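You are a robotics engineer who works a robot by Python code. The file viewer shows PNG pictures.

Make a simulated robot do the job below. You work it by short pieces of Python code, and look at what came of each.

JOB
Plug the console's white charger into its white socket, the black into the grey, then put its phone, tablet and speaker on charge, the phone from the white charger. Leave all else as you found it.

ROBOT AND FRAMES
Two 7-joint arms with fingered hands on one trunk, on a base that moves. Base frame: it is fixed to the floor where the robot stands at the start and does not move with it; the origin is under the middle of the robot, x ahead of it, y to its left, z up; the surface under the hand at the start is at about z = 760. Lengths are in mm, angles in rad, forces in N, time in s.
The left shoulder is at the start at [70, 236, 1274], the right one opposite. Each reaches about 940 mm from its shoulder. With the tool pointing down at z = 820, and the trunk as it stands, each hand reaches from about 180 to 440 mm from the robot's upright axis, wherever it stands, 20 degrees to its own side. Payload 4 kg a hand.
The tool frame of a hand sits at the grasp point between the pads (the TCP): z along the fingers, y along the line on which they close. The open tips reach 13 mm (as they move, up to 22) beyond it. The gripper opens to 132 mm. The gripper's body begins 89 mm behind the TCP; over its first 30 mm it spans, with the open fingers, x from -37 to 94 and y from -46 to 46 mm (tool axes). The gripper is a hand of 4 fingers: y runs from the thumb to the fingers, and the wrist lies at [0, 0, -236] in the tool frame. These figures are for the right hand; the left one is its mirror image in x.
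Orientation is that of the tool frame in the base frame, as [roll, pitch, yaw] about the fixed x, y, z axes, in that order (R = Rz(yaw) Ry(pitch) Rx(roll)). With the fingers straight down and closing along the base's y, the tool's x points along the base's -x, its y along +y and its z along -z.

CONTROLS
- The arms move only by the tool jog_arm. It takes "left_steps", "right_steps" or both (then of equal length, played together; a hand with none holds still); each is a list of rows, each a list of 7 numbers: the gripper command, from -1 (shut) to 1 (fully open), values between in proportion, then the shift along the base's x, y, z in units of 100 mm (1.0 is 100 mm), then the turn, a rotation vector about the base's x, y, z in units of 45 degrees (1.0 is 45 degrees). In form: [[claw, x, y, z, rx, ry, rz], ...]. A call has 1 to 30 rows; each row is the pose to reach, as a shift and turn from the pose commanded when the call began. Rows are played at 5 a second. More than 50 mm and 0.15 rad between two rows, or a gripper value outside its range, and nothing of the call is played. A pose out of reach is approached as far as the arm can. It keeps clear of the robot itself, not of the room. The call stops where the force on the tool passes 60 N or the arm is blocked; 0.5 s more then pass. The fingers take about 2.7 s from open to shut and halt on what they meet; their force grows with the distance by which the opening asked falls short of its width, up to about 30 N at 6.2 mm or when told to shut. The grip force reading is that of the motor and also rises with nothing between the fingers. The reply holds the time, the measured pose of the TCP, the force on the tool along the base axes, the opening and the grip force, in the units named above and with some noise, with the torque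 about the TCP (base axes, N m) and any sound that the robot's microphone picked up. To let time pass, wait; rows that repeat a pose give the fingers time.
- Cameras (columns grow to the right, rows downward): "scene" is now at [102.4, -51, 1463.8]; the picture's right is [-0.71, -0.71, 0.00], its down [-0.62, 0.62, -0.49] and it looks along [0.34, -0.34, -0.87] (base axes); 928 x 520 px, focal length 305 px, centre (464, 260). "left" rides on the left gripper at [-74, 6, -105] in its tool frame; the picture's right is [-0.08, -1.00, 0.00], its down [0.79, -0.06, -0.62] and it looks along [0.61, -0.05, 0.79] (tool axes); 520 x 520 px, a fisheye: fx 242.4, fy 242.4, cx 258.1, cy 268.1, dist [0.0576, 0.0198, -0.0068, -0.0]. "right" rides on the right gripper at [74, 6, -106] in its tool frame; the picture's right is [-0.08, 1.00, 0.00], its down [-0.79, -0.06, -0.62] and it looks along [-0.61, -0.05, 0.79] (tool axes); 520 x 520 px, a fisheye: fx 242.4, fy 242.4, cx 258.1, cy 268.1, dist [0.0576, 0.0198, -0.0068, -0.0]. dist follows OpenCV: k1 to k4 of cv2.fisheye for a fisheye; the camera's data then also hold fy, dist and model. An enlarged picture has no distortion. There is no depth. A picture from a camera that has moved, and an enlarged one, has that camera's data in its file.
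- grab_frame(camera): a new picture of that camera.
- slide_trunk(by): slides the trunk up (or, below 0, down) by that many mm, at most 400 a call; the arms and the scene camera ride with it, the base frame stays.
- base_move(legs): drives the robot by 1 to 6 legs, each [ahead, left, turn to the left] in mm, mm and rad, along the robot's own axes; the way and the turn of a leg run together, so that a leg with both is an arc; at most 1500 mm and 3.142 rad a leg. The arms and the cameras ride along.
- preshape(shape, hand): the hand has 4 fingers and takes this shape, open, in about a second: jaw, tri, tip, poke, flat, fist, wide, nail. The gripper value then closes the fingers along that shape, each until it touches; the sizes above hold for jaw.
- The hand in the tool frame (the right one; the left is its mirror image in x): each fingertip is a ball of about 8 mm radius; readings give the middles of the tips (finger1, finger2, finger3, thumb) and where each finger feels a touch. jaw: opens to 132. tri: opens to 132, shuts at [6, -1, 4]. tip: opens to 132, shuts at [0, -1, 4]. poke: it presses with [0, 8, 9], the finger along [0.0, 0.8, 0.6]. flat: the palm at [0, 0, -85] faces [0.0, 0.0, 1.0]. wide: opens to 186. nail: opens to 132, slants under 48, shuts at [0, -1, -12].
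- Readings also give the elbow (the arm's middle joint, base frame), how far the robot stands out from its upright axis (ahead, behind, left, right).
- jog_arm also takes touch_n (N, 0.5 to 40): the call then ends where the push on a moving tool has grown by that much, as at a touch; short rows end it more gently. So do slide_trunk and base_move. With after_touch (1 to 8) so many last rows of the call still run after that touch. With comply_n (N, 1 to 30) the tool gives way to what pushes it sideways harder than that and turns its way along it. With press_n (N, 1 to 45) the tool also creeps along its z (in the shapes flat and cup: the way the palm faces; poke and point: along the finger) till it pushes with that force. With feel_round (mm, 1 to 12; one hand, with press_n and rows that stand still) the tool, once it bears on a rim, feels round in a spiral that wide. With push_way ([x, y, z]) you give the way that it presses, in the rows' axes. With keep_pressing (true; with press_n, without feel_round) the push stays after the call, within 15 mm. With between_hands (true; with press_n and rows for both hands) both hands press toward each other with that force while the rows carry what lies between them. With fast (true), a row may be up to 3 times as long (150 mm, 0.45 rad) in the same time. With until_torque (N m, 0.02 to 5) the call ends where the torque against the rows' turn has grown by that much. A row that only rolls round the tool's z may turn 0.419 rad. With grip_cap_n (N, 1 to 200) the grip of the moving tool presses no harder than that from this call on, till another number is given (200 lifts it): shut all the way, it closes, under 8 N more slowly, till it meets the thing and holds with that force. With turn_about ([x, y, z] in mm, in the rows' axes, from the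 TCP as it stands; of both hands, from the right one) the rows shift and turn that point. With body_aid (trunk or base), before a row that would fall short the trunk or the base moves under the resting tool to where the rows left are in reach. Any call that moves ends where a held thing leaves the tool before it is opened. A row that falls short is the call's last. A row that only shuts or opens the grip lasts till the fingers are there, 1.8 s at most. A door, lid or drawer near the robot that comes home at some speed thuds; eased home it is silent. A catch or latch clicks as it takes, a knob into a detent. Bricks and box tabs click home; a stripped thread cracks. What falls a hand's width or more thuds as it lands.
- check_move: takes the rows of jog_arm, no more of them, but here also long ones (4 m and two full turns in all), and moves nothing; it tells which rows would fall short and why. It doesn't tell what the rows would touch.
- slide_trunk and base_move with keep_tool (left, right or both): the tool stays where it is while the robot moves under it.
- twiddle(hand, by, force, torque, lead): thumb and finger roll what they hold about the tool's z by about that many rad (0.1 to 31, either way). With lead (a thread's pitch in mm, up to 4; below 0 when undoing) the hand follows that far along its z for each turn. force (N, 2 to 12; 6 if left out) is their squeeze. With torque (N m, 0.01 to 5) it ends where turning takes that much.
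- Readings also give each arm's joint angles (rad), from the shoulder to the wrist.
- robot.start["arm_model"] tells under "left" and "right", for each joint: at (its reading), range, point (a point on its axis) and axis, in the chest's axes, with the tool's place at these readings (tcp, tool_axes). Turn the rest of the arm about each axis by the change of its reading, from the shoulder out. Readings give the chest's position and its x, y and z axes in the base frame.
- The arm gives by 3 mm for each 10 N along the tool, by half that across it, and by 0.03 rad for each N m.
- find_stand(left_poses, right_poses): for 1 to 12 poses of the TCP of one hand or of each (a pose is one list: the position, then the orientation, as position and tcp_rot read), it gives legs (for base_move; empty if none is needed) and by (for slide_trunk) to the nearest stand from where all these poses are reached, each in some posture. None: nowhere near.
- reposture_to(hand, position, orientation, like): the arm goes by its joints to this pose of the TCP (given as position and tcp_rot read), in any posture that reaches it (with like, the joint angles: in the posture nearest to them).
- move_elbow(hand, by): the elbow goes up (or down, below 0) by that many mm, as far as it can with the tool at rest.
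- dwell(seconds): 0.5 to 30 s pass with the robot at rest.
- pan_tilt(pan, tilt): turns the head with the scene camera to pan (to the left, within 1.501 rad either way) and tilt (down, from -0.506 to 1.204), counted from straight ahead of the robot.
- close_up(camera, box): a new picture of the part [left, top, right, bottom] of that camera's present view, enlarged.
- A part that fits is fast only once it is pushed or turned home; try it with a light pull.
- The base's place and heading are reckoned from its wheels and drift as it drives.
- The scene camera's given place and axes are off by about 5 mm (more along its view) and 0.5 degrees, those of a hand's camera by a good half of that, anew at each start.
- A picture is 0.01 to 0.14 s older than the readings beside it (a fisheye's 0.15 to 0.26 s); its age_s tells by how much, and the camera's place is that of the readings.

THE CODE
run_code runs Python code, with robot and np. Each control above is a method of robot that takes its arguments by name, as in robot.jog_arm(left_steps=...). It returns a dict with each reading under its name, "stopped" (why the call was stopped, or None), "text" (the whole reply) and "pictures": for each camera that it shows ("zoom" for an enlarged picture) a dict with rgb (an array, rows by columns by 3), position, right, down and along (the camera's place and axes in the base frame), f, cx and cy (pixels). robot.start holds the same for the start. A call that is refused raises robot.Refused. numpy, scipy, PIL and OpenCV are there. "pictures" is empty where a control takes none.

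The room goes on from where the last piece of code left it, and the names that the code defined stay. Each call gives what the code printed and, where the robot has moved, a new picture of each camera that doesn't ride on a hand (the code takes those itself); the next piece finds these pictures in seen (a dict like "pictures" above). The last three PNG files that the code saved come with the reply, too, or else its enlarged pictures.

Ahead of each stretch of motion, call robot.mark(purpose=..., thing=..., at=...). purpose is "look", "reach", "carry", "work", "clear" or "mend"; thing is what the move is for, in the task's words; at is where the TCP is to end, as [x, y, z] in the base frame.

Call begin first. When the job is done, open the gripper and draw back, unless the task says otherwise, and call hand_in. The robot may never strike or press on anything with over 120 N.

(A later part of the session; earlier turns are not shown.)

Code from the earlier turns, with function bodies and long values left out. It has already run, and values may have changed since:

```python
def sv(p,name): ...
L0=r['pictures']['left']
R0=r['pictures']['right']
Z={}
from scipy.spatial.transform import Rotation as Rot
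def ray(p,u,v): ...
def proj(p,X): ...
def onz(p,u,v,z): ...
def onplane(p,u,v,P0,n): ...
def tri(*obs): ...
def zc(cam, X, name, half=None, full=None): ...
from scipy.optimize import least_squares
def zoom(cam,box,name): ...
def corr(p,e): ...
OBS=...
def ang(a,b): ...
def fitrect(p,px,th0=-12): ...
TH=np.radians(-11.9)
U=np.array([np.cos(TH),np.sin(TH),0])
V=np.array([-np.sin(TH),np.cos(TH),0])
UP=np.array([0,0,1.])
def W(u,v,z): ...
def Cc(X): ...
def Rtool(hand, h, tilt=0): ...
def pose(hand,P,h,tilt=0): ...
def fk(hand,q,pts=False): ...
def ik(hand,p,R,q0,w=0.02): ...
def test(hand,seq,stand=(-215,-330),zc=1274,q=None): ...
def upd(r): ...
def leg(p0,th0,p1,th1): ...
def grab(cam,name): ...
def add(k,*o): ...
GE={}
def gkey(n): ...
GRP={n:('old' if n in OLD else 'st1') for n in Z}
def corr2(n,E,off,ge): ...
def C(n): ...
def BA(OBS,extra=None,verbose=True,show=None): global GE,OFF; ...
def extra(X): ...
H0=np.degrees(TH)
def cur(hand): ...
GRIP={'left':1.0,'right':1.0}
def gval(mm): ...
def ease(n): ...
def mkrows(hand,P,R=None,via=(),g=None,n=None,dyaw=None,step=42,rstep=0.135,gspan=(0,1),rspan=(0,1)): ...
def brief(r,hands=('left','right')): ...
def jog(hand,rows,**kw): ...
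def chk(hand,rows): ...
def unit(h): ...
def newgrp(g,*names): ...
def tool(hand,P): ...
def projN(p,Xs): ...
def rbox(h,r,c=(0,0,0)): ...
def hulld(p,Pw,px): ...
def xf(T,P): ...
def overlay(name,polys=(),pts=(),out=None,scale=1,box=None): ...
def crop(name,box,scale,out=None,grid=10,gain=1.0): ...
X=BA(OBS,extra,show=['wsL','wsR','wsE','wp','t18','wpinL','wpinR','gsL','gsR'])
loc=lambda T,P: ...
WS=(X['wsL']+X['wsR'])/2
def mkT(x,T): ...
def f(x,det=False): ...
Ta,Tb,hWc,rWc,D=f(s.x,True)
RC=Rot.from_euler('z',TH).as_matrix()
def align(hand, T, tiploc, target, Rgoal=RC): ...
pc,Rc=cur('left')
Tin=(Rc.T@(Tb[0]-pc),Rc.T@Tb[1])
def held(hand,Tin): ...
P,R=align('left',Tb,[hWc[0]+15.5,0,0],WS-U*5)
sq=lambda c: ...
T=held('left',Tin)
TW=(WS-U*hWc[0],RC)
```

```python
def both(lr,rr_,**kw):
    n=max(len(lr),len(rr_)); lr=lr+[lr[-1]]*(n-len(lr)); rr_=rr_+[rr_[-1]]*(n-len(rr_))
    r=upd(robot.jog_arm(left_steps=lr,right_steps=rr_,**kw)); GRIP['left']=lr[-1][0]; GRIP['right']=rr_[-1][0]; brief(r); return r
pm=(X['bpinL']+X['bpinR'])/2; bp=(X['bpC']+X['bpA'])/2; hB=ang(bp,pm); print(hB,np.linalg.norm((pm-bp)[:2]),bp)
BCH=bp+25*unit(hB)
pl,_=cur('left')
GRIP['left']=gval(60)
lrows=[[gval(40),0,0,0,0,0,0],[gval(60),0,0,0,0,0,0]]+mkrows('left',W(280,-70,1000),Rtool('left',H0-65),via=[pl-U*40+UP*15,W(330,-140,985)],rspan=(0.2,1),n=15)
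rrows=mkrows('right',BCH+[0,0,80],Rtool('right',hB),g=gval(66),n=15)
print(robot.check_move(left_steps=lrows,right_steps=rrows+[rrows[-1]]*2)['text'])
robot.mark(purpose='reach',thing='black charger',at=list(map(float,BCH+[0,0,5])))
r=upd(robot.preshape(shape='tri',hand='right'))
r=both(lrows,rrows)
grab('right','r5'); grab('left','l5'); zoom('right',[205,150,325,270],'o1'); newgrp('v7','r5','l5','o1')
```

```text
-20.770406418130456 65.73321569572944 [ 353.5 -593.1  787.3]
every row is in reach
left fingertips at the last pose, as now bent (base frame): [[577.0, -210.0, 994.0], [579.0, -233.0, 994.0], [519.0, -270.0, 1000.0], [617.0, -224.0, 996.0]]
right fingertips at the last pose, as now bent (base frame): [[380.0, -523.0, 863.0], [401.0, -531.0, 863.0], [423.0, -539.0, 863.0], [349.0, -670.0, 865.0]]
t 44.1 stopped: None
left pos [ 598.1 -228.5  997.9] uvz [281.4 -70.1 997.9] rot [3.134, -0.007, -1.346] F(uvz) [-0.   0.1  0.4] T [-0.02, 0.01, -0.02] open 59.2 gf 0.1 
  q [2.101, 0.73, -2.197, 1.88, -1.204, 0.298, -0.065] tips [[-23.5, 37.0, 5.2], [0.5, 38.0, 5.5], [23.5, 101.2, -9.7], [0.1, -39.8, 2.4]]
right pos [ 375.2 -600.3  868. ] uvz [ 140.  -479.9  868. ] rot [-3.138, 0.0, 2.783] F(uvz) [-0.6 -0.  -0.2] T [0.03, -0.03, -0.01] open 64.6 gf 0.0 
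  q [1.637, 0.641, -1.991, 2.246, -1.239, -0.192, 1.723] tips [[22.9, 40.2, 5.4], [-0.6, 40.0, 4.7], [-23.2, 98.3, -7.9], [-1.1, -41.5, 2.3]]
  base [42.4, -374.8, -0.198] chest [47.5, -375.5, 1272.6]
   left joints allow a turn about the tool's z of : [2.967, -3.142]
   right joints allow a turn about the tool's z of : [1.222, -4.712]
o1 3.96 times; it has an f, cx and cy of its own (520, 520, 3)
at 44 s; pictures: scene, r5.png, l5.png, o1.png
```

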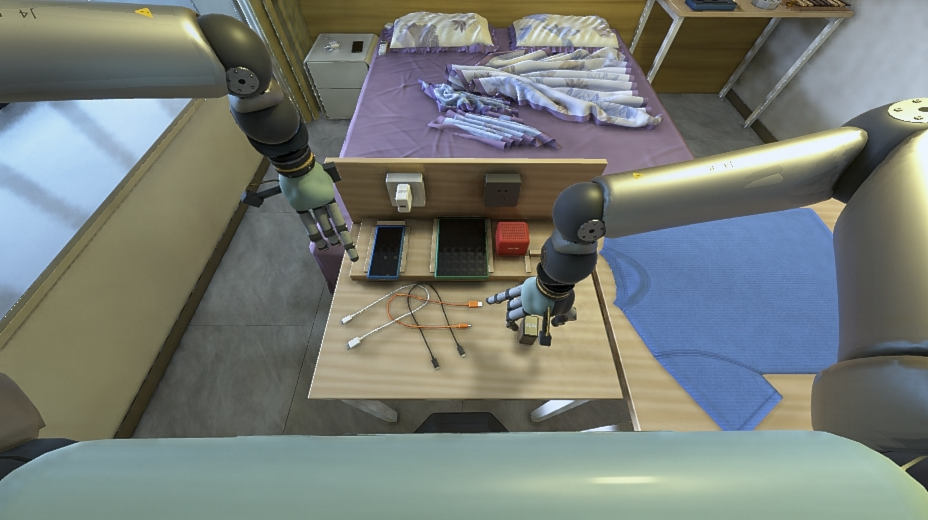

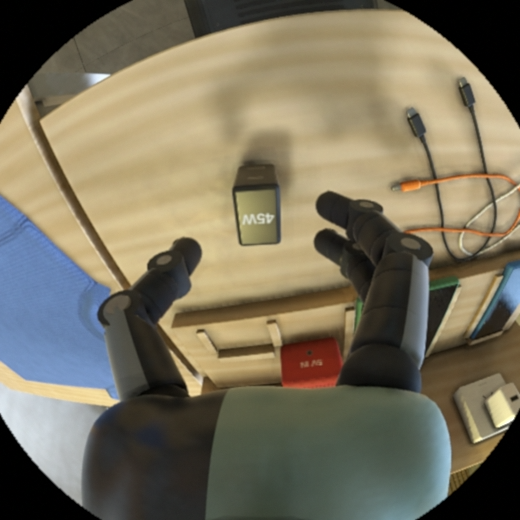

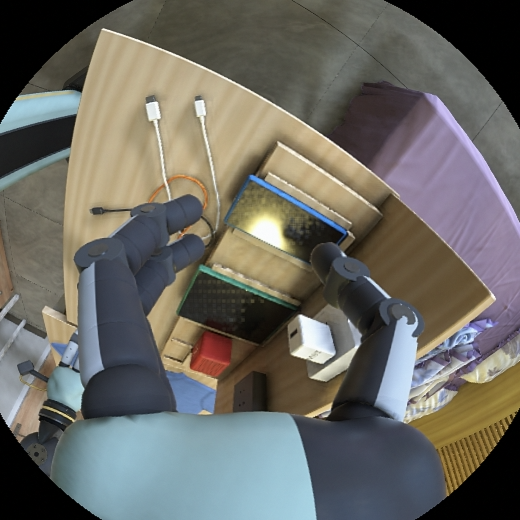

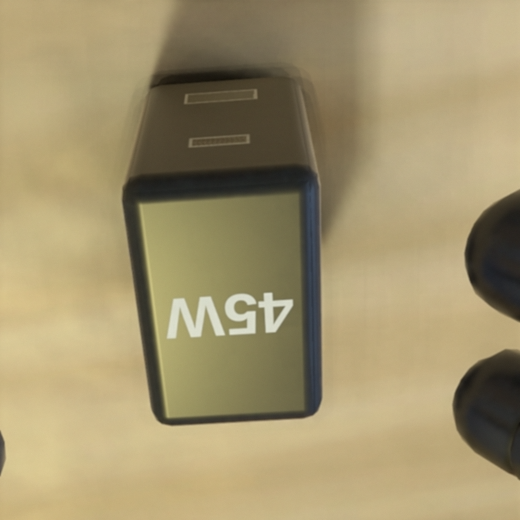

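```python
zoom('left',[280,300,365,385],'o2'); zoom('left',[180,325,275,420],'o3'); zoom('right',[270,325,350,400],'o4'); newgrp('v7','o2','o3','o4')
for k in('gsL','gsR','gsE','jack'): print(k,proj(C('o3'),X[k]))
for k in('t45','bpC','bpA'): print(k,proj(C('o1'),X[k]))
print(proj(C('o4'),X['jack']))
```

```text
o2 5.20 times; it has an f, cx and cy of its own (520, 520, 3)
o3 4.41 times; it has an f, cx and cy of its own (520, 520, 3)
o4 5.63 times; it has an f, cx and cy of its own (520, 520, 3)
gsL [349.8 389.4]
gsR [335.1 400.3]
gsE [344.8 347.2]
jack [136.4  98.3]
t45 [229.8 320.1]
bpC [218.6 148.2]
bpA [219.9 103. ]
[237.5 178.5]
at 44 s; pictures: o2.png, o3.png, o4.png
```

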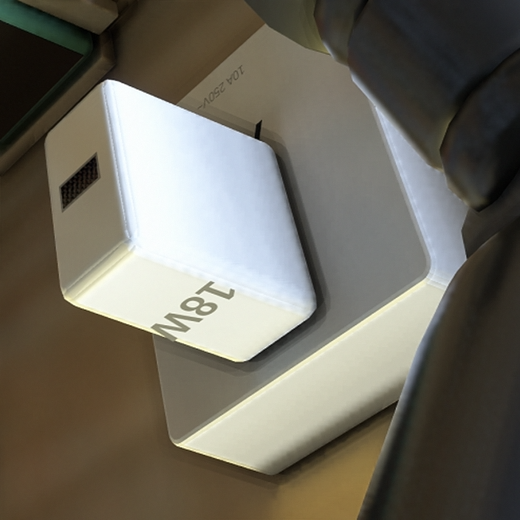

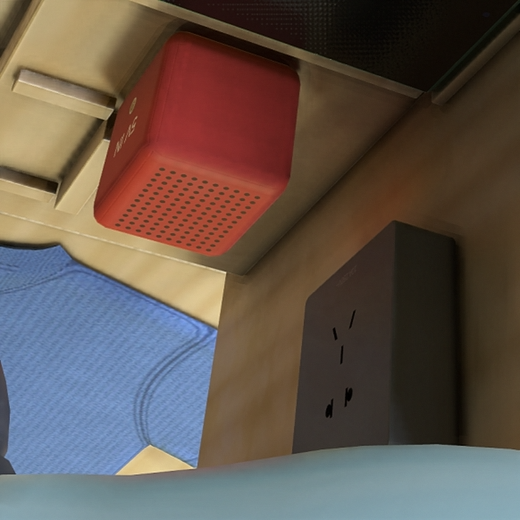

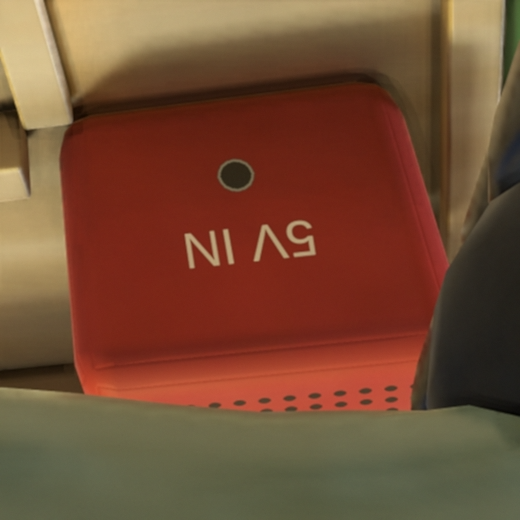

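```python
ps=[robot.grab_frame(camera='left')['pictures']['left'] for _ in range(5)]
print(np.std([p['position'] for p in ps],0).round(3).tolist(),np.std([p['along'] for p in ps],0).round(5).tolist())
add('gsL',('o3',347,398)); add('gsR',('o3',332,409)); add('gsE',('o3',342,354)); add('jack',('o3',133,106),('o4',236,175))
add('t45',('o1',229,316)); add('bpC',('o1',219,141)); add('bpA',('o1',221,97))
add('wpNew',('o2',80,182),('n4',373,337.5),('n3',289,22)); add('t18New',('o2',194,311),('n4',371,247),('n3',251,226))
add('tcorner',('l5',103,30))
X=BA(OBS,extra)
print('drift of groups',{k:(GE[k][:3].round(1).tolist(),np.degrees(GE[k][3:]).round(2).tolist()) for k in GE})
```

```text
[0.0, 0.0, 0.0] [0.0, 0.0, 0.0]
scene [ 4.  -1.4 -0.8] [0.36, 0.42, 0.42]
left [-0.5 -1.6  1.6] [0.25, 0.18, -0.43]
right [-1.  -1.2 -4.9] [-0.43, 0.02, 0.09]
off [2.2 2.2] -0.06918725970542822
tcorner [ 341.3 -100.1  755.7] [  3.6   2.6 755.7] [1.0, 0.2, 0.6, 1.5, 2.9]
wA [ 441.  -200.1  764.7] [121.8 -74.7 764.7] [0.4, 0.8, 1.2, 0.7, 0.4]
wC [ 504.3 -183.4  763. ] [180.3 -45.3 763. ] [0.3, 0.3, 0.3, 0.4]
b1 [ 355.6 -377.9  762.3] [  74.9 -266.2  762.3] [0.5, 0.6, 0.5, 0.3, 1.0]
b2 [ 370.9 -440.7  762.2] [ 102.8 -324.5  762.2] [0.6, 0.1, 0.3, 0.6, 0.1]
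barreltip [ 424.3 -478.6  762.4] [ 162.9 -350.6  762.4] [1.1, 0.2, 1.9, 0.6, 0.3]
tabFL [ 557.1 -416.1  799.7] [ 279.9 -262.1  799.7] [1.0, 0.6, 1.4, 0.4]
tabport [ 540.4 -478.7  791.7] [ 276.5 -326.8  791.7] [0.1, 0.1, 0.1]
phFL [ 594.9 -249.4  797.4] [282.5 -91.2 797.4] [0.3, 0.6, 0.6]
phFR [ 580.7 -318.7  797. ] [ 283. -162.  797.] [0.1, 1.0, 0.4]
phport [ 582.1 -282.4  792.6] [ 276.8 -126.1  792.6] [0.3, 0.3]
tabBL [ 742.3 -454.3  799.9] [ 469.  -261.3  799.9] [0.8, 1.3, 1.1]
tabBR [ 713.6 -581.9  800.2] [ 467.3 -392.1  800.2] [0.8, 1.0]
x1 [ 448.8 -353.2  760.2] [ 161.  -222.9  760.2] [0.9, 0.7, 0.7]
x2 [ 433.  -425.7  760.4] [ 160.5 -297.1  760.4] [1.1, 0.8, 1.0]
t45 [ 377.2 -602.3  819. ] [ 142.3 -481.4  819. ] [0.6, 0.4, 0.2, 0.4, 0.1, 0.1]
t18 [ 374.3 -297.6  802.8] [  76.7 -183.8  802.8] [0.5, 0.4, 0.3, 0.2]
oA [ 477.6 -495.4  764. ] [ 218.5 -356.1  764. ] [0.2, 1.4, 0.5, 0.1]
wsL [ 740.  -371.9  928.3] [ 449.8 -181.1  928.3] [0.1, 0.3, 0.1]
wsR [ 737.5 -384.1  928.4] [ 449.9 -193.6  928.4] [0.3, 0.3, 0.2]
wsE [ 739.7 -378.2  909.6] [ 450.9 -187.4  909.6] [0.2, 0.1, 0.1]
gsL [ 690.1 -607.6  927.3] [ 449.6 -422.1  927.3] [0.3, 0.6, 0.5, 0.2, 0.2]
gsR [ 687.3 -620.   927.3] [ 449.4 -434.7  927.3] [0.1, 0.1, 0.1, 0.1]
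gsE [ 688.5 -613.7  909.1] [ 449.3 -428.3  909.1] [0.3, 0.5, 0.2, 0.2]
jack [ 581.8 -623.6  809.2] [ 346.9 -460.1  809.2] [0.2, 0.1, 0.2, 0.3, 0.1]
bpC [ 353.5 -593.3  801.4] [ 117.2 -477.5  801.4] [0.2, 0.3, 0.1, 0.1]
bpA [ 353.5 -593.4  772.8] [ 117.3 -477.5  772.8] [0.2, 0.3, 0.4, 0.1]
bpinL [ 417.7 -610.9  790.5] [ 183.7 -481.5  790.5] [0.3, 0.1]
bpinR [ 412.9 -623.   789.3] [ 181.6 -494.3  789.3] [0.1, 0.1]
wp [ 351.6 -283.8  779. ] [  51.6 -175.   779. ] [0.8, 0.1, 0.2]
wpinL [ 413.3 -313.9  782.4] [ 118.2 -191.7  782.4] [0.1, 0.2, 0.0]
wpinR [ 406.8 -324.9  782.3] [ 114.1 -203.9  782.3] [0.1, 0.3, 0.1]
railR [ 505.2 -744.5  789.2] [ 296.9 -594.1  789.2] [0.2, 0.4, 0.4]
wpNew [ 686.8 -366.5  928.2] [ 396.6 -186.8  928.2] [0.2, 0.1, 0.2]
t18New [ 712.6 -372.   951.2] [ 423.1 -186.9  951.2] [0.0, 0.1, 0.1]
drift of groups {('left', 'old'): ([-0.0, 0.1, -1.1], [0.01, 0.1, 0.03]), ('left', 'st1'): ([-0.0, 0.5, 0.0], [-0.1, -0.02, -0.04]), ('left', 'v2'): ([-0.7, 0.1, 1.3], [-0.02, -0.18, -0.02]), ('left', 'v4'): ([0.4, -0.2, 0.1], [0.02, 0.03, -0.01]), ('left', 'v6'): ([-0.1, -0.3, -0.1], [0.02, -0.01, -0.0]), ('left', 'v7'): ([0.3, -0.3, -0.0], [0.09, 0.04, 0.01]), ('right', 'old'): ([-0.1, -0.2, 0.2], [0.01, -0.04, 0.01]), ('right', 'st1'): ([0.0, 0.0, -0.2], [-0.02, 0.03, 0.01]), ('right', 'v7'): ([0.0, 0.1, -0.0], [-0.02, 0.01, -0.0]), ('scene', 'old'): ([0.1, 0.2, -0.1], [-0.06, 0.02, -0.02]), ('scene', 'st1'): ([-0.0, -0.1, 0.1], [0.04, -0.0, 0.04]), ('scene', 'v2'): ([0.0, -0.0, -0.0], [0.02, 0.01, -0.0]), ('scene', 'v6'): ([-0.1, -0.0, -0.0], [0.01, -0.02, -0.0])}
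at 44 s; pictures: none, as the robot has not moved
```

```python
ZT=756.5
pm=(X['bpinL']+X['bpinR'])/2; bp=(X['bpC']+X['bpA'])/2; hB=ang(bp,pm); BCH=bp+25*unit(hB); print(hB,BCH,tool('right',BCH))
tgt=BCH+4*unit(hB)+0.7*unit(hB+90); tgt[2]=792
r=jog('right',mkrows('right',tgt,Rtool('right',hB),g=gval(48),n=5))
r=jog('right',[[-1,0,0,0,0,0,0]]*2)
GS=(X['gsL']+X['gsR'])/2
robot.mark(purpose='carry',thing='black charger',at=list(map(float,GS-U*22+[0,0,5])))
p0,_=cur('right')
tgt=GS-U*(37+30); tgt[2]+=5
rows=mkrows('right',tgt,Rtool('right',H0-5),via=[p0+[3,0,35],W(230,-455,915)])
if r['right_opening']>25 and r['right_grasp_force']>20:
    r=jog('right',rows)
    grab('right','r6'); zoom('right',[170,170,360,360],'p1'); zoom('scene',[425,160,580,247],'p2'); zoom('left',[190,345,275,430],'p3'); newgrp('v8','r6','p1','p2','p3')
```

```text
-20.915379840694747 [ 376.8 -602.3  787.1] [-2.2 -1.  80.9]
t 45.6 stopped: None
right pos [ 380.2 -602.9  792.5] uvz [ 145.4 -481.4  792.5] rot [3.139, 0.003, 2.773] F(uvz) [ 1.  -0.2 -0.4] T [0.02, 0.01, 0.0] open 45.9 gf 0.1 
  q [1.506, 0.613, -2.08, 2.101, -1.108, -0.319, 1.597] tips [[23.1, 29.6, 5.2], [0.4, 29.8, 4.9], [-23.4, 98.3, -8.5], [0.5, -31.1, 3.0]]
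  base [42.4, -374.8, -0.198] chest [48.3, -374.2, 1268.1]
   right joints allow a turn about the tool's z of : [1.396, -4.712]
t 47.2 stopped: None
right pos [ 380.3 -603.   792.1] uvz [ 145.5 -481.4  792.1] rot [3.139, 0.003, 2.773] F(uvz) [ 0.9  0.1 -1. ] T [0.04, 0.02, -0.03] open 30.0 gf 30.4 
  q [1.504, 0.613, -2.08, 2.101, -1.107, -0.321, 1.597] tips [[22.7, 20.6, 4.3], [-0.1, 23.3, 4.6], [-22.4, 88.7, -0.5], [0.8, -22.9, 2.0]]
  base [42.4, -374.8, -0.198] chest [48.4, -374.2, 1268.1]
   left_mean force : [0.17, 0.11, -0.04]
   right_mean force : [0.11, -0.04, 0.19]
   right_touch : [[23.8, 16.0, 3.7], [0.6, 17.8, 5.3], None, [0.4, -17.8, 2.8]]
   right joints allow a turn about the tool's z of : [1.396, -4.712]
t 49.6 stopped: None
right pos [ 624.5 -601.8  931.3] uvz [ 384.2 -429.9  931.3] rot [-3.14, -0.004, 2.846] F(uvz) [ 0.2  0.6 -0.9] T [-0.04, 0.0, 0.01] open 30.0 gf 29.6 
  q [1.778, 0.258, -2.03, 1.3, -1.23, 0.3, 1.147] tips [[22.7, 20.6, 4.3], [-0.1, 23.3, 4.6], [-22.4, 88.7, -0.5], [0.8, -22.9, 2.0]]
  base [42.4, -374.8, -0.198] chest [49.2, -375.2, 1268.5]
   right_touch : [[23.4, 16.3, 4.0], [0.0, 18.6, 5.0], None, [0.7, -16.9, 3.7]]
   right joints allow a turn about the tool's z of : [1.92, -4.363]
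p1 2.49 times; it has an f, cx and cy of its own (520, 520, 3)
p2 5.98 times; it has an f, cx and cy of its own (520, 928, 3)
p3 4.74 times; it has an f, cx and cy of its own (520, 520, 3)
at 50 s; pictures: scene, p1.png, p2.png, p3.png
```

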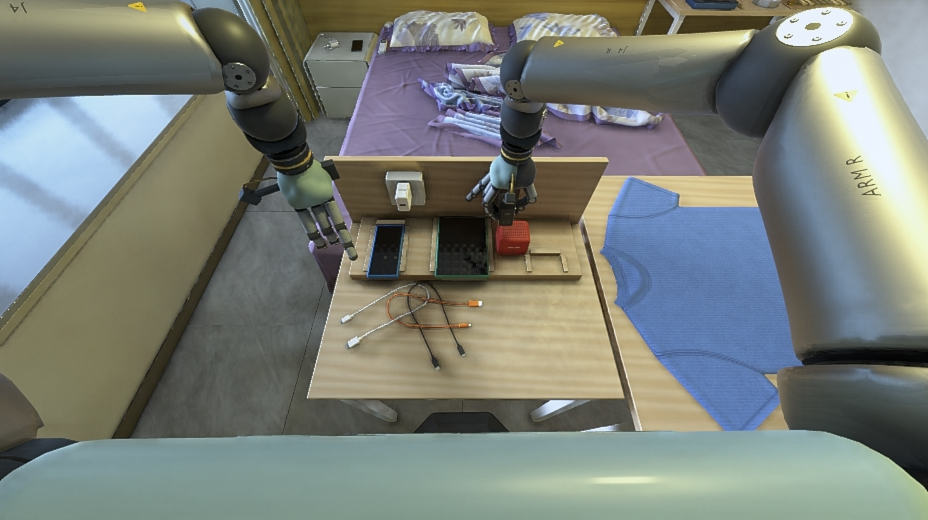

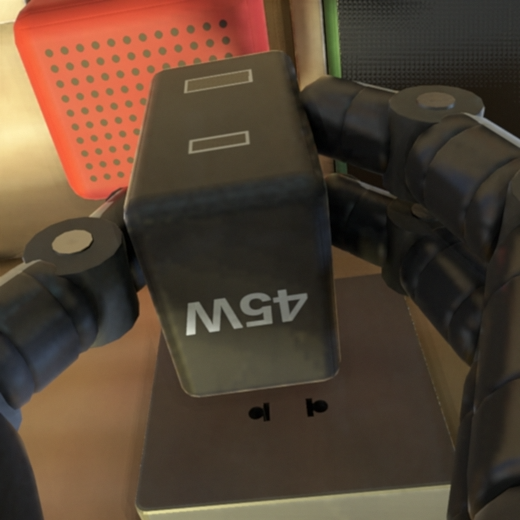

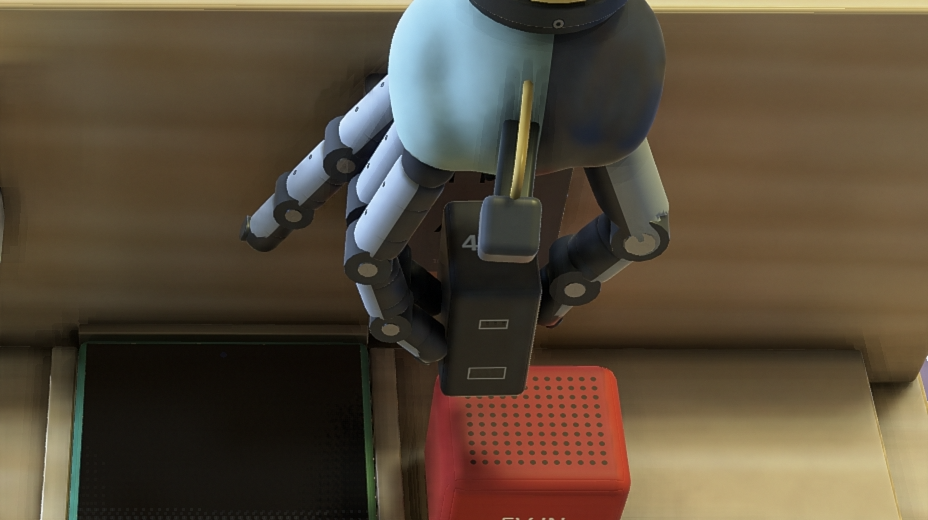

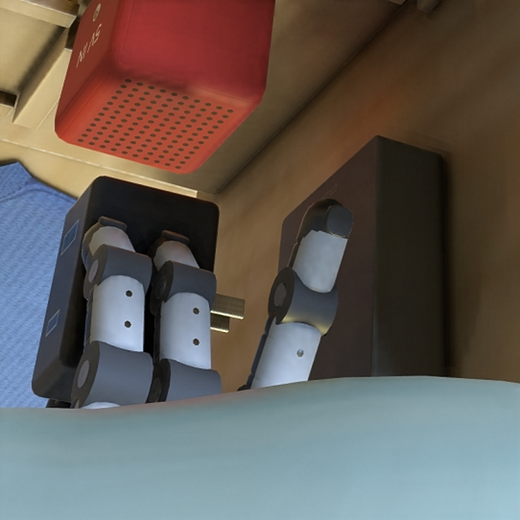

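```python
add('gsL',('p1',309,407)); add('gsR',('p1',266,412)); add('jack',('p3',97,13))
X=BA(OBS,extra,show=['gsL','gsR','jack','bpC','bpA','wpNew'])
GS=(X['gsL']+X['gsR'])/2
SILb={'o1':[(124,215),(137,315),(152,405),(190,425),(290,418),(321,390),(320,280),(319,200),(311,140),(303,95),(230,79),(140,125)],
'h4':[(650,211),(685,215),(704,260),(701,325),(683,368),(630,384),(590,340),(592,280),(604,240)],
'i1':[(165,170),(141,260),(152,370),(215,410),(320,340),(340,200),(250,111)],
'p1':[(200,63),(260,53),(295,75),(325,190),(333,280),(339,350),(300,386),(220,395),(170,355),(150,295),(135,140),(145,90)],
'p2':[(460,201.5),(443,225),(442,310),(441,375),(470,396),(510,396),(530,365),(538,310)],
'p3':[(140,184),(195,198),(217,235),(62,235),(47,305),(36,365)]}
FTb={'o1':{'C1':(189,139),'C2':(249,134),'C3':(249,143),'C4':(189,148),'A1':(184,95),'A2':(257,89),'A3':(257,98),'A4':(184,104)},
'p1':{'C1':(189,141),'C2':(248,131),'C3':(249,144),'C4':(189,154),'A1':(185,80),'A2':(251,69),'A3':(252,83),'A4':(184,94)},
'p2':{'C1':(507,329),'C2':(479,329),'C3':(479,320),'C4':(508,320),'A1':(504,378),'A2':(468,378),'A3':(468,367),'A4':(505,367)},
'h4':{'Cc':(648,352),'Ac':(635,376),'pL':(634,197),'pR':(666,203)},
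'i1':{'pL':(276,110),'pR':(330,121)},
'p3':{'Cc':(52,325),'Ac':(70,237),'pLc':(244,309),'pRc':(229,324)}}
PC={n:C(n) for n in SILb}; nm=list(SILb)
T0b=(BCH,Rot.from_euler('z',hB,degrees=True).as_matrix()); pc,Rc=cur('right'); T1i=(pc+Rc@np.array([4,0,5.]),RC)
def f(x,det=False):
    Ta=mkT(np.r_[x[:3],0,0,x[3]],T0b); Tb=mkT(x[4:10],T1i); h=x[10:13]; rr=x[13]; cw,ch,cz,aw,ah,az,pl=x[14:21]
    F=dict(C1=[-h[0],-cw,cz-ch],C2=[-h[0],cw,cz-ch],C3=[-h[0],cw,cz+ch],C4=[-h[0],-cw,cz+ch],A1=[-h[0],-aw,az-ah],A2=[-h[0],aw,az-ah],A3=[-h[0],aw,az+ah],A4=[-h[0],-aw,az+ah],Cc=[-h[0],0,cz],Ac=[-h[0],0,az],pL=[h[0]+pl,6.35,3],pR=[h[0]+pl,-6.35,3],pLc=[h[0]+pl,6.35,0],pRc=[h[0]+pl,-6.35,0])
    r=[]; D={}
    for i,n in enumerate(nm):
        T=Tb if n[0]=='p' else Ta; T=(T[0]+x[21+3*i:24+3*i],T[1])
        a=hulld(PC[n],xf(T,rbox(h,rr)),SILb[n]); b=[proj(PC[n],xf(T,F[k]))-v for k,v in FTb.get(n,{}).items()]
        r+=list(a)+list(np.ravel(b)); D[n]=(a,np.ravel(b))
    r+=list(x[21:]/0.5)
    return (Ta,Tb,h,rr,D) if det else np.array(r)
x0=np.r_[np.zeros(10),25,17,31,3,5.5,2,14,7,3,-14,16,np.zeros(18)]
s=least_squares(f,x0,loss='soft_l1',f_scale=1.5,x_scale=np.r_[1,1,1,.02,1,1,1,.02,.02,.02,np.ones(29)]); Ta,Tb,hBc,rBc,D=f(s.x,True); xb=s.x
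print('dims',hBc*2,rBc,s.x[14:21],s.x[21:]); print(D)
print('now',Cc(Tb[0]),'rpy',Rot.from_matrix(Tb[1]).as_euler('xyz',degrees=True),'in tool',tool('right',Tb[0]))
print('tip',Cc(xf(Tb,[hBc[0]+xb[20],0,0])),'holes',Cc(GS))
```

```text
scene [ 4.  -2.  -0.7] [0.33, 0.42, 0.32]
left [-0.4 -1.5  1.8] [0.37, 0.24, -0.5]
right [-1.9 -0.8 -4.3] [-0.44, 0.09, 0.04]
off [1.7 2.6] -0.0436021267493167
gsL [ 690.7 -607.2  926.9] [ 450.1 -421.5  926.9] [0.4, 0.7, 0.2, 0.3, 0.1, 0.3]
gsR [ 688.  -619.5  926.9] [ 450.  -434.1  926.9] [0.1, 0.2, 0.1, 0.1, 0.2]
jack [ 582.4 -623.8  808.8] [ 347.5 -460.2  808.8] [0.3, 0.0, 0.4, 0.2, 0.2, 0.4]
bpC [ 353.9 -593.9  800.8] [ 117.8 -478.   800.8] [0.1, 0.2, 0.1, 0.1]
bpA [ 353.9 -594.   772.2] [ 117.8 -478.   772.2] [0.3, 0.3, 0.4, 0.0]
wpNew [ 687.  -366.3  928. ] [ 396.8 -186.6  928. ] [0.1, 0.1, 0.1]
dims [50.6 33.8 61.9] 4.549657776751725 [  5.3   2.5  14.2   7.3   3.5 -13.7  15.9] [-0.2 -0.1  0.3 -0.1 -0.1  0.   0.3  0.2 -0.3  0.3 -0.2  0.   0.6  0.   0.2 -2.4  0.1 -0.3]
{'o1': (array([ 0.5,  1.9,  0.2,  0.7, -0.4, -1.2, -0.6, -0.4,  0.6,  1.6,  0. , -1.4]), array([ 0.4, -0.3, -0.5,  0.3, -0.1,  0.1, -0.6, -0.4,  1.1, -0.5, -0.9,  0.1, -0.2,  0.8, -0.3,  0.3])), 'h4': (array([ 0. ,  1. ,  1.3, -0.1,  0.1, -1.6, -1. ,  0.6,  0.8]), array([ 0.3, -0.3,  0.5, -0.9, -0. , -0.1,  0. , -1.5])), 'i1': (array([ 2.4, -3.4, -1.8,  1.7, -1.7,  0.4, -1. ]), array([ 0.4, -0.2, -0.1,  1.6])), 'p1': (array([-1. , -1.1,  0.4, -1.5, -0.2,  0.7,  0.7, -0.6, -0.3, -0.2,  2.4,  2.7]), array([ 0.2, -0.2, -0.1,  0.5,  0.2,  0.4, -0.7, -0. , -0.7,  0.7, -0.6,  0.7,  0. , -0.9, -0.9, -0.6])), 'p2': (array([-0. ,  0.1, -6.2, -1. , -0.7, -0.3,  0.5, -0.2]), array([-0. , -0.6, -0.5, -0.3,  0.6, -0.2,  0.2, -0.5,  0.9,  0.6, -0.4,  0.9,  0.9,  0.2,  1.6, -0.1])),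 'p3': (array([ 0.5,  0.7, -1. , -0.1,  0.1, -1.5]), array([ 1.3, -2.5,  0.7,  0.3, -0. ,  1.3, -0.2, -0.1]))}
now [ 379.3 -430.2  928.7] rpy [ -2.    1.  -12.7] in tool [ 4.9 -0.7  2.6]
tip [ 420.4 -430.8  928. ] holes [ 450.  -427.8  926.9]
at 50 s; pictures: none, as the robot has not moved
```

```python
pc,Rc=cur('right'); Tin=(Rc.T@(Tb[0]-pc),Rc.T@Tb[1]); tipB=[hBc[0]+16,0,0]
P,R=align('right',Tb,tipB,GS-U*4)
r=jog('right',mkrows('right',P,R,n=4))
T=held('right',Tin); print('tip',Cc(xf(T,tipB)),Rot.from_matrix(T[1]).as_euler('xyz',degrees=True))
zoom('right',[170,200,360,390],'q1'); zoom('left',[190,345,275,430],'q2'); newgrp('v9','q1','q2')
overlay('q1',[xf(T,rbox(hBc,rBc)),sq(GS-UP*14.5)],[X['gsL'],X['gsR']],scale=2)
overlay('q2',[xf(T,rbox(hBc,rBc)),sq(GS-UP*14.5)],[X['gsL'],X['gsR'],xf(T,[41.3,6.3,0])],scale=2)
```

```text
t 50.8 stopped: None
right pos [ 651.1 -600.8  931.5] uvz [ 410.  -423.5  931.5] rot [3.103, 0.011, 2.86] F(uvz) [0.3 1.  0.3] T [0.0, -0.01, 0.02] open 30.0 gf 29.6 
  q [1.763, 0.229, -2.039, 1.19, -1.199, 0.333, 1.066] tips [[22.7, 20.6, 4.3], [-0.1, 23.3, 4.6], [-22.4, 88.7, -0.5], [0.8, -22.9, 2.0]]
  base [42.4, -374.8, -0.198] chest [49.3, -375.3, 1268.5]
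   right_touch : [[22.8, 16.6, 4.2], [-0.3, 18.7, 5.2], None, [1.1, -17.4, 3.0]]
   right joints allow a turn about the tool's z of : [2.094, -4.363]
tip [ 446.4 -423.7  928.9] [  0.2  -0.  -11.9]
q1 2.43 times; it has an f, cx and cy of its own (520, 520, 3)
q2 4.74 times; it has an f, cx and cy of its own (520, 520, 3)
at 51 s; pictures: scene, q2.png, q1_o.png, q2_o.png
```

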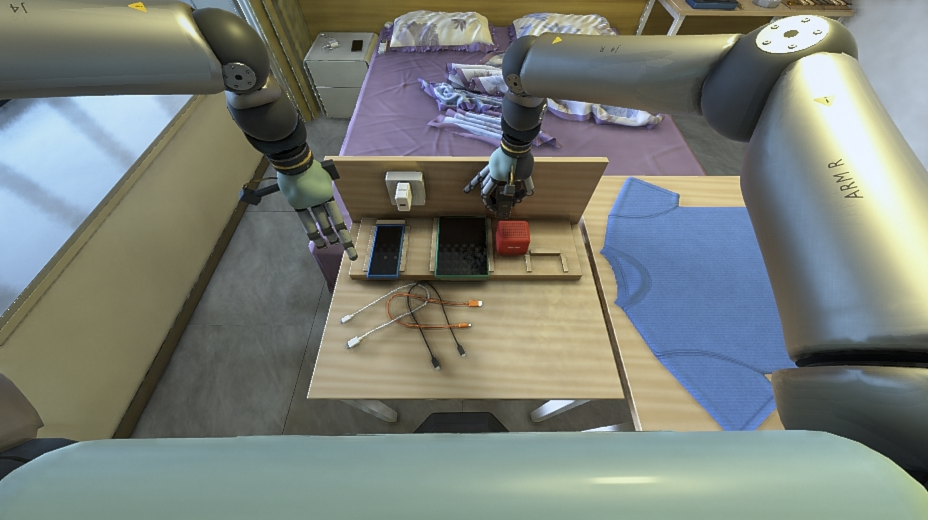

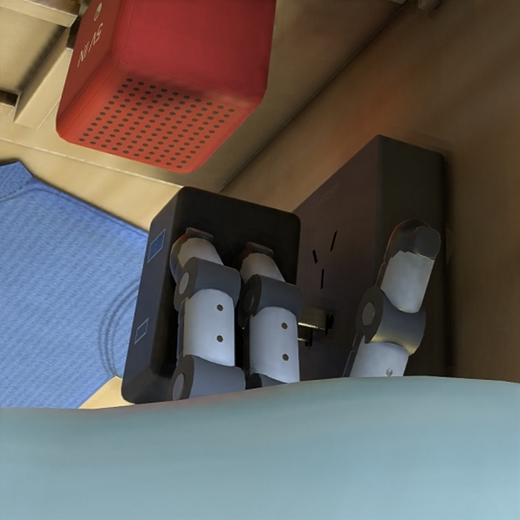

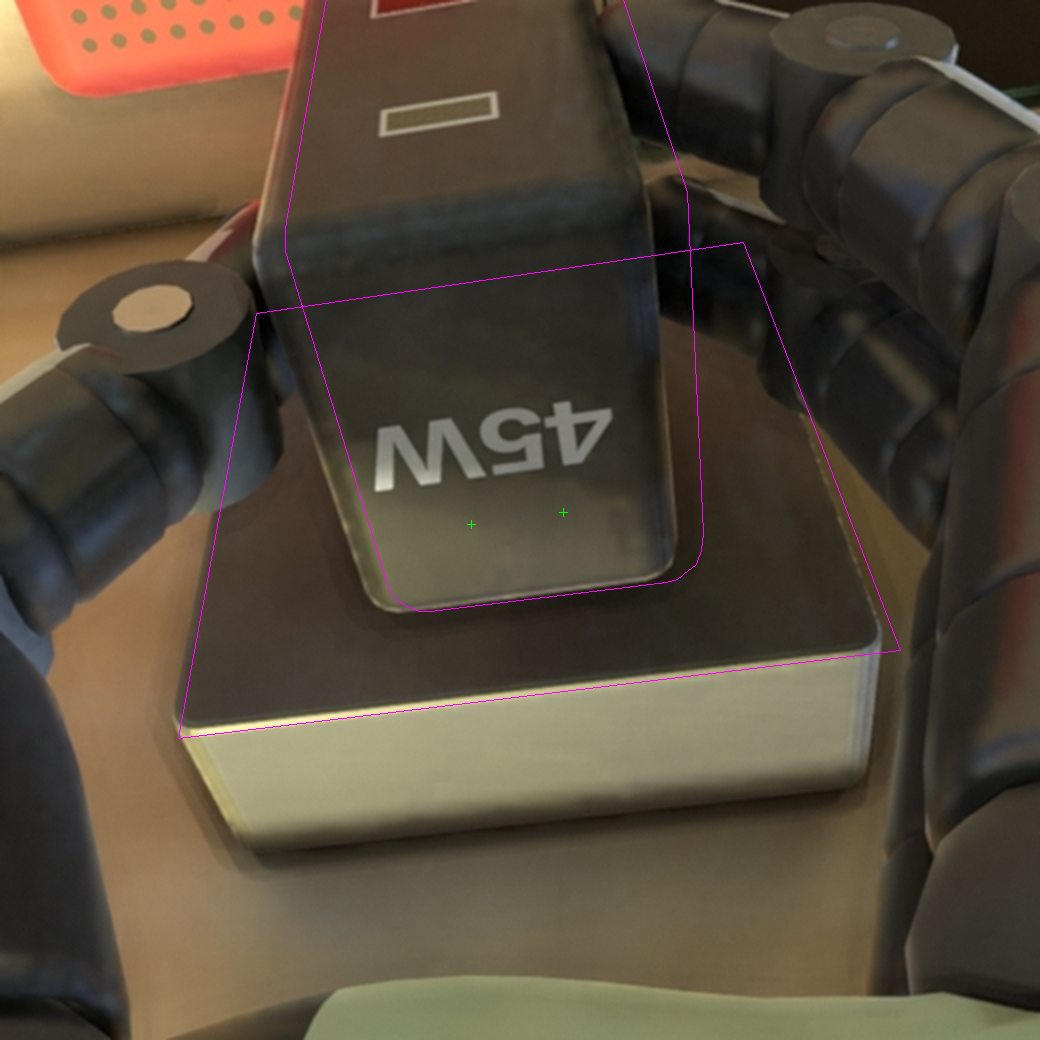

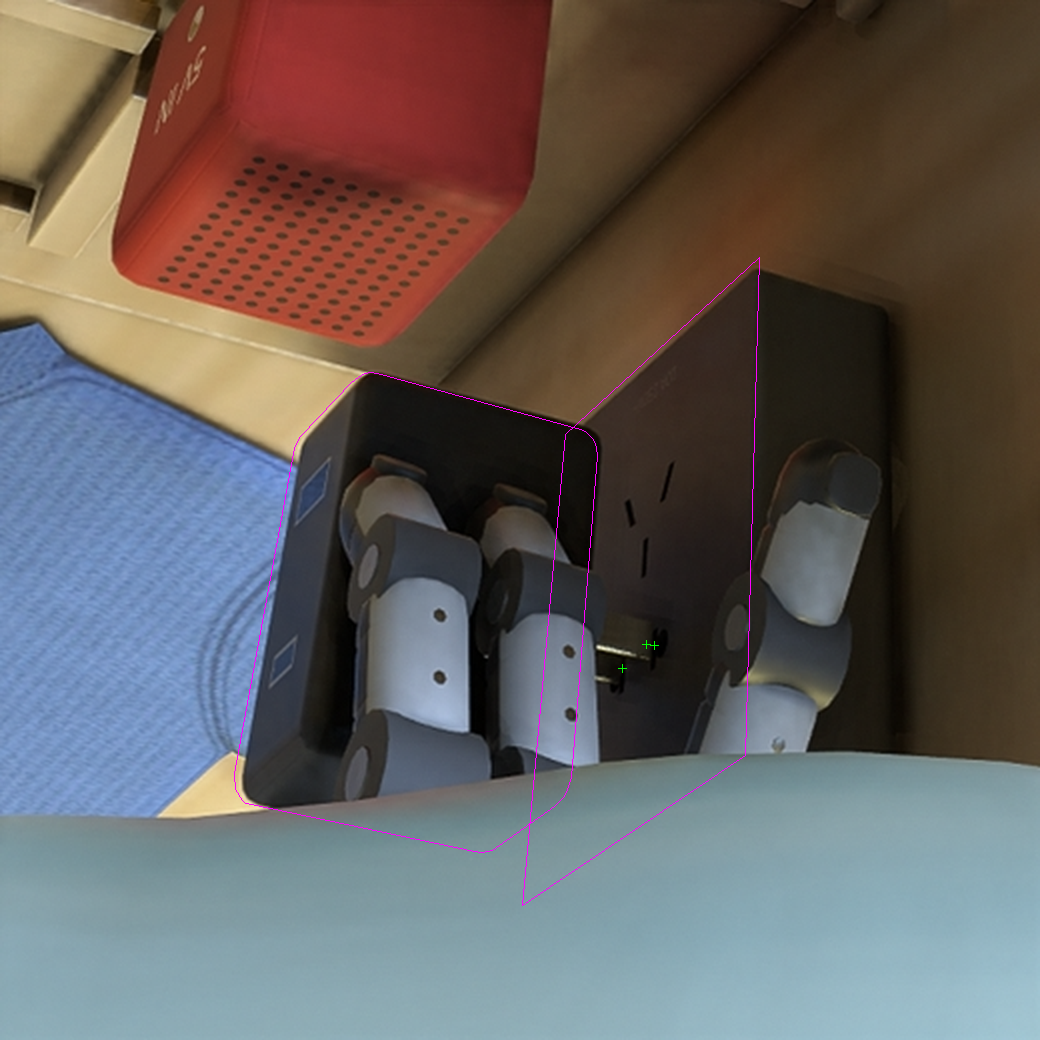

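```python
r=robot.grab_frame(camera='right'); print(r.keys(), r['text'])
def camT(p): return np.array(p['position'],float),np.array([p['right'],p['down'],p['along']],float).T
def rd(d,hand): return np.array(d[hand+'_position'],float),Rot.from_euler('xyz',d[hand+'_tcp_rot']).as_matrix()
MNT={}
for hand,p in(('left',L0),('right',R0)):
    pt,Rt=rd(robot.start,hand); c,M=camT(p); MNT[hand]=(Rt.T@(c-pt),Rt.T@M); print(hand,MNT[hand][0],MNT[hand][1].round(3).tolist())
def tcp_pic(p,hand):
    c,M=camT(p); R=M@MNT[hand][1].T; u_,_,vt=np.linalg.svd(R); R=u_@vt; return c-R@MNT[hand][0],R
for n in('p1','q1'): p,R=tcp_pic(Z[n],'right'); print(n,Cc(p),Rot.from_matrix(R).as_euler('xyz').round(3).tolist())
p,R=tcp_pic(r['pictures']['right'],'right'); print(Cc(p),Rot.from_matrix(R).as_euler('xyz').round(3).tolist(),'wanted',Cc(P))
```

```text
dict_keys(['stopped', 'text', 'taken', 'pictures']) taken
left [ -73.5    7.3 -106.8] [[-0.079, 0.784, 0.616], [-0.997, -0.063, -0.048], [0.002, -0.617, 0.787]]
right [  73.9    4.9 -106.2] [[-0.075, -0.785, -0.615], [0.997, -0.06, -0.046], [-0.001, -0.617, 0.787]]
p1 [ 383.7 -427.8  931. ] [-3.139, -0.006, 2.842]
q1 [ 410.2 -424.8  930.3] [3.108, 0.01, 2.858]
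[ 410.2 -424.8  930.3] [3.108, 0.01, 2.858] wanted [ 409.6 -427.6  929.6]
at 51 s; pictures: none, as the robot has not moved
```

```python
MNT['right']=(np.array([74,5.8,-106.]),MNT['right'][1]); MNT['left']=(np.array([-74,6.2,-105.4]),MNT['left'][1])
def incam(T,n): c,M=camT(C(n)); return (M.T@(T[0]-c),M.T@T[1])
def fromcam(Tc,n): c,M=camT(C(n)); return (c+M@Tc[0],M@Tc[1])
Tcam=incam((Tb[0]+xb[21+3*nm.index('p1'):24+3*nm.index('p1')],Tb[1]),'p1')
T=fromcam(Tcam,'q1'); print('tip',Cc(xf(T,tipB)),Rot.from_matrix(T[1]).as_euler('xyz',degrees=True),'holes',Cc(GS))
overlay('q1',[xf(T,rbox(hBc,rBc)),sq(GS-UP*14.5)],[X['gsL'],X['gsR']],scale=2)
overlay('p1',[xf(Tb,rbox(hBc,rBc)),sq(GS-UP*14.5)],[X['gsL'],X['gsR']],scale=2)
zoom('left',[225,385,255,412],'q3'); GRP['q3']='v9'
```

```text
tip [ 447.5 -426.6  927.9] [  0.1  -0.  -11.7] holes [ 450.  -427.8  926.9]
q3 8.00 times; it has an f, cx and cy of its own (520, 520, 3)
at 51 s; pictures: q1_o.png, p1_o.png, q3.png
```

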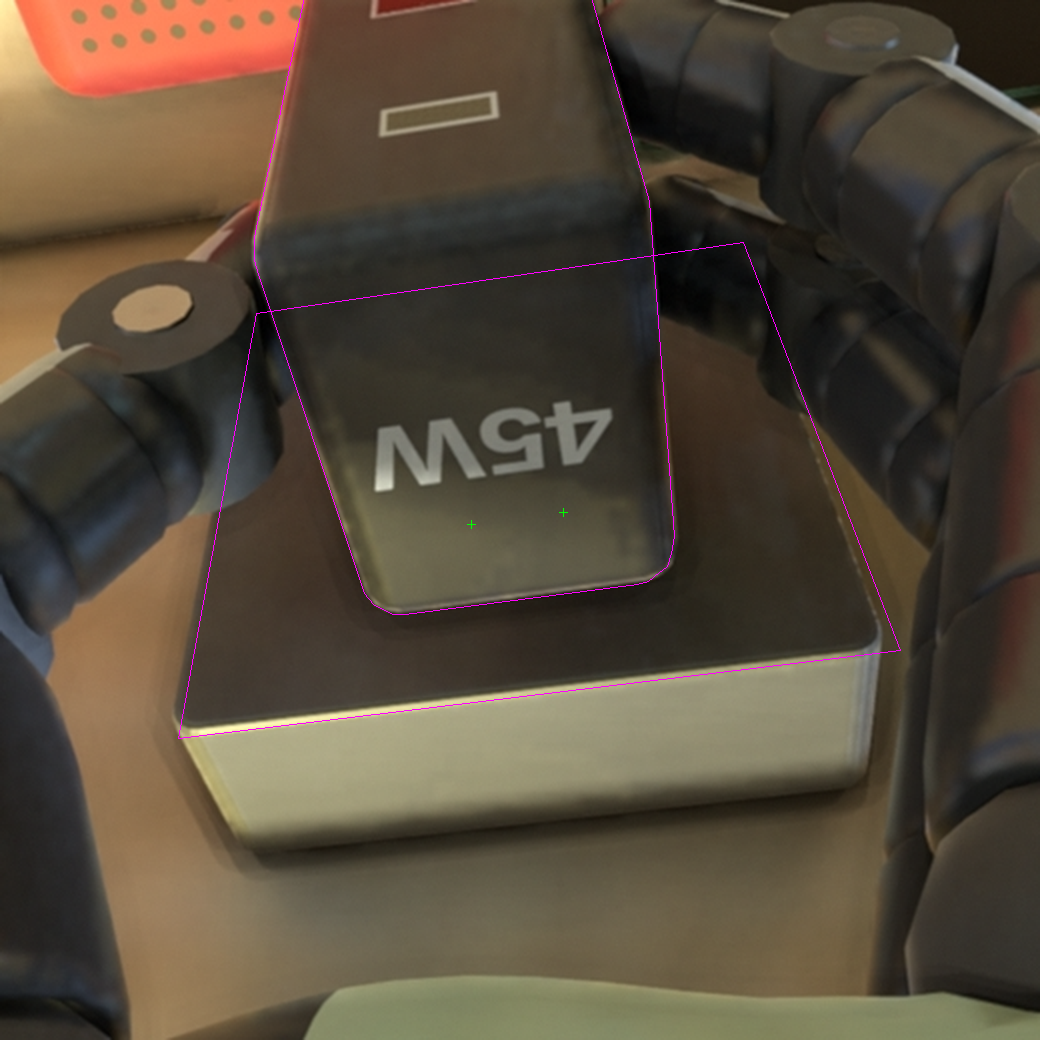

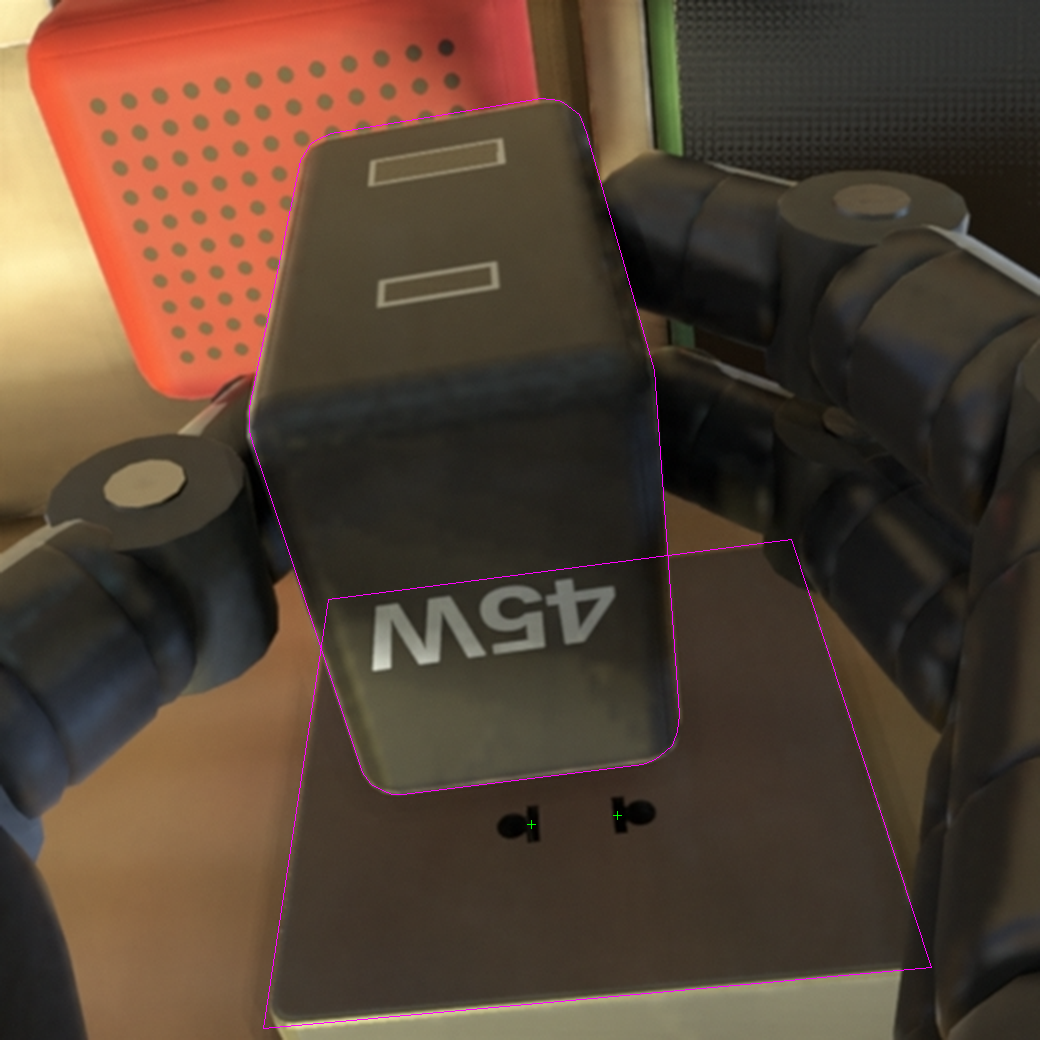

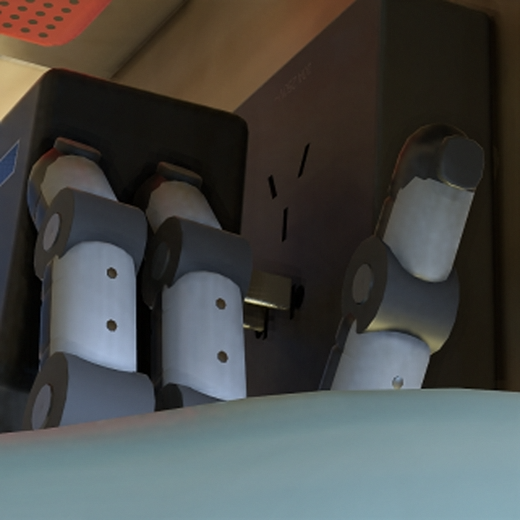

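```python
robot.mark(purpose='work',thing='black charger into grey socket',at=list(map(float,cur('right')[0]+U*19-V*2)))
d=(-V*1.9)/100
rows=[[-1]+list(map(float,d))+[0,0,0]]*6
try:
    r=jog('right',rows,press_n=28,feel_round=3,push_way=list(map(float,U)))
except robot.Refused as e:
    print('refused',e)
zoom('right',[170,200,360,390],'q4'); zoom('left',[205,360,275,425],'q5'); newgrp('v10','q4','q5')
```

```text
t 56.6 stopped: stopped in row 6 (right hand): it sank and bears again, or is held from two sides; the commanded pose is now the measured one
right pos [ 668.5 -609.3  931.9] uvz [ 428.8 -428.2  931.9] rot [3.119, -0.027, 2.796] F(uvz) [-8.8 -1.1  3.1] T [-0.04, 0.03, -0.09] open 29.2 gf 29.8 
  q [1.73, 0.136, -2.068, 0.97, -1.25, 0.431, 1.009] tips [[22.9, 19.7, 5.4], [-0.1, 23.3, 4.6], [-22.4, 88.7, -0.5], [0.8, -22.9, 2.0]]
  base [42.7, -374.9, -0.198] chest [48.0, -375.6, 1268.2]
   left_mean force : [-0.01, -0.07, -0.03]
   right_mean force : [-10.37, 1.74, -0.38]
   right_touch : [[22.3, 14.9, 4.5], [-1.2, 18.2, 4.3], None, [1.0, -16.9, 2.9]]
   right joints allow a turn about the tool's z of : [2.094, -4.363]
   the right tool went since the first touch : [17.1, -4.6, -0.1]
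   heard : snap
   stopped in row 6 (right hand) : it sank and bears again, or is held from two sides; the commanded pose is now the measured one
q4 2.43 times; it has an f, cx and cy of its own (520, 520, 3)
q5 6.20 times; it has an f, cx and cy of its own (520, 520, 3)
at 57 s; pictures: scene, q4.png, q5.png
```

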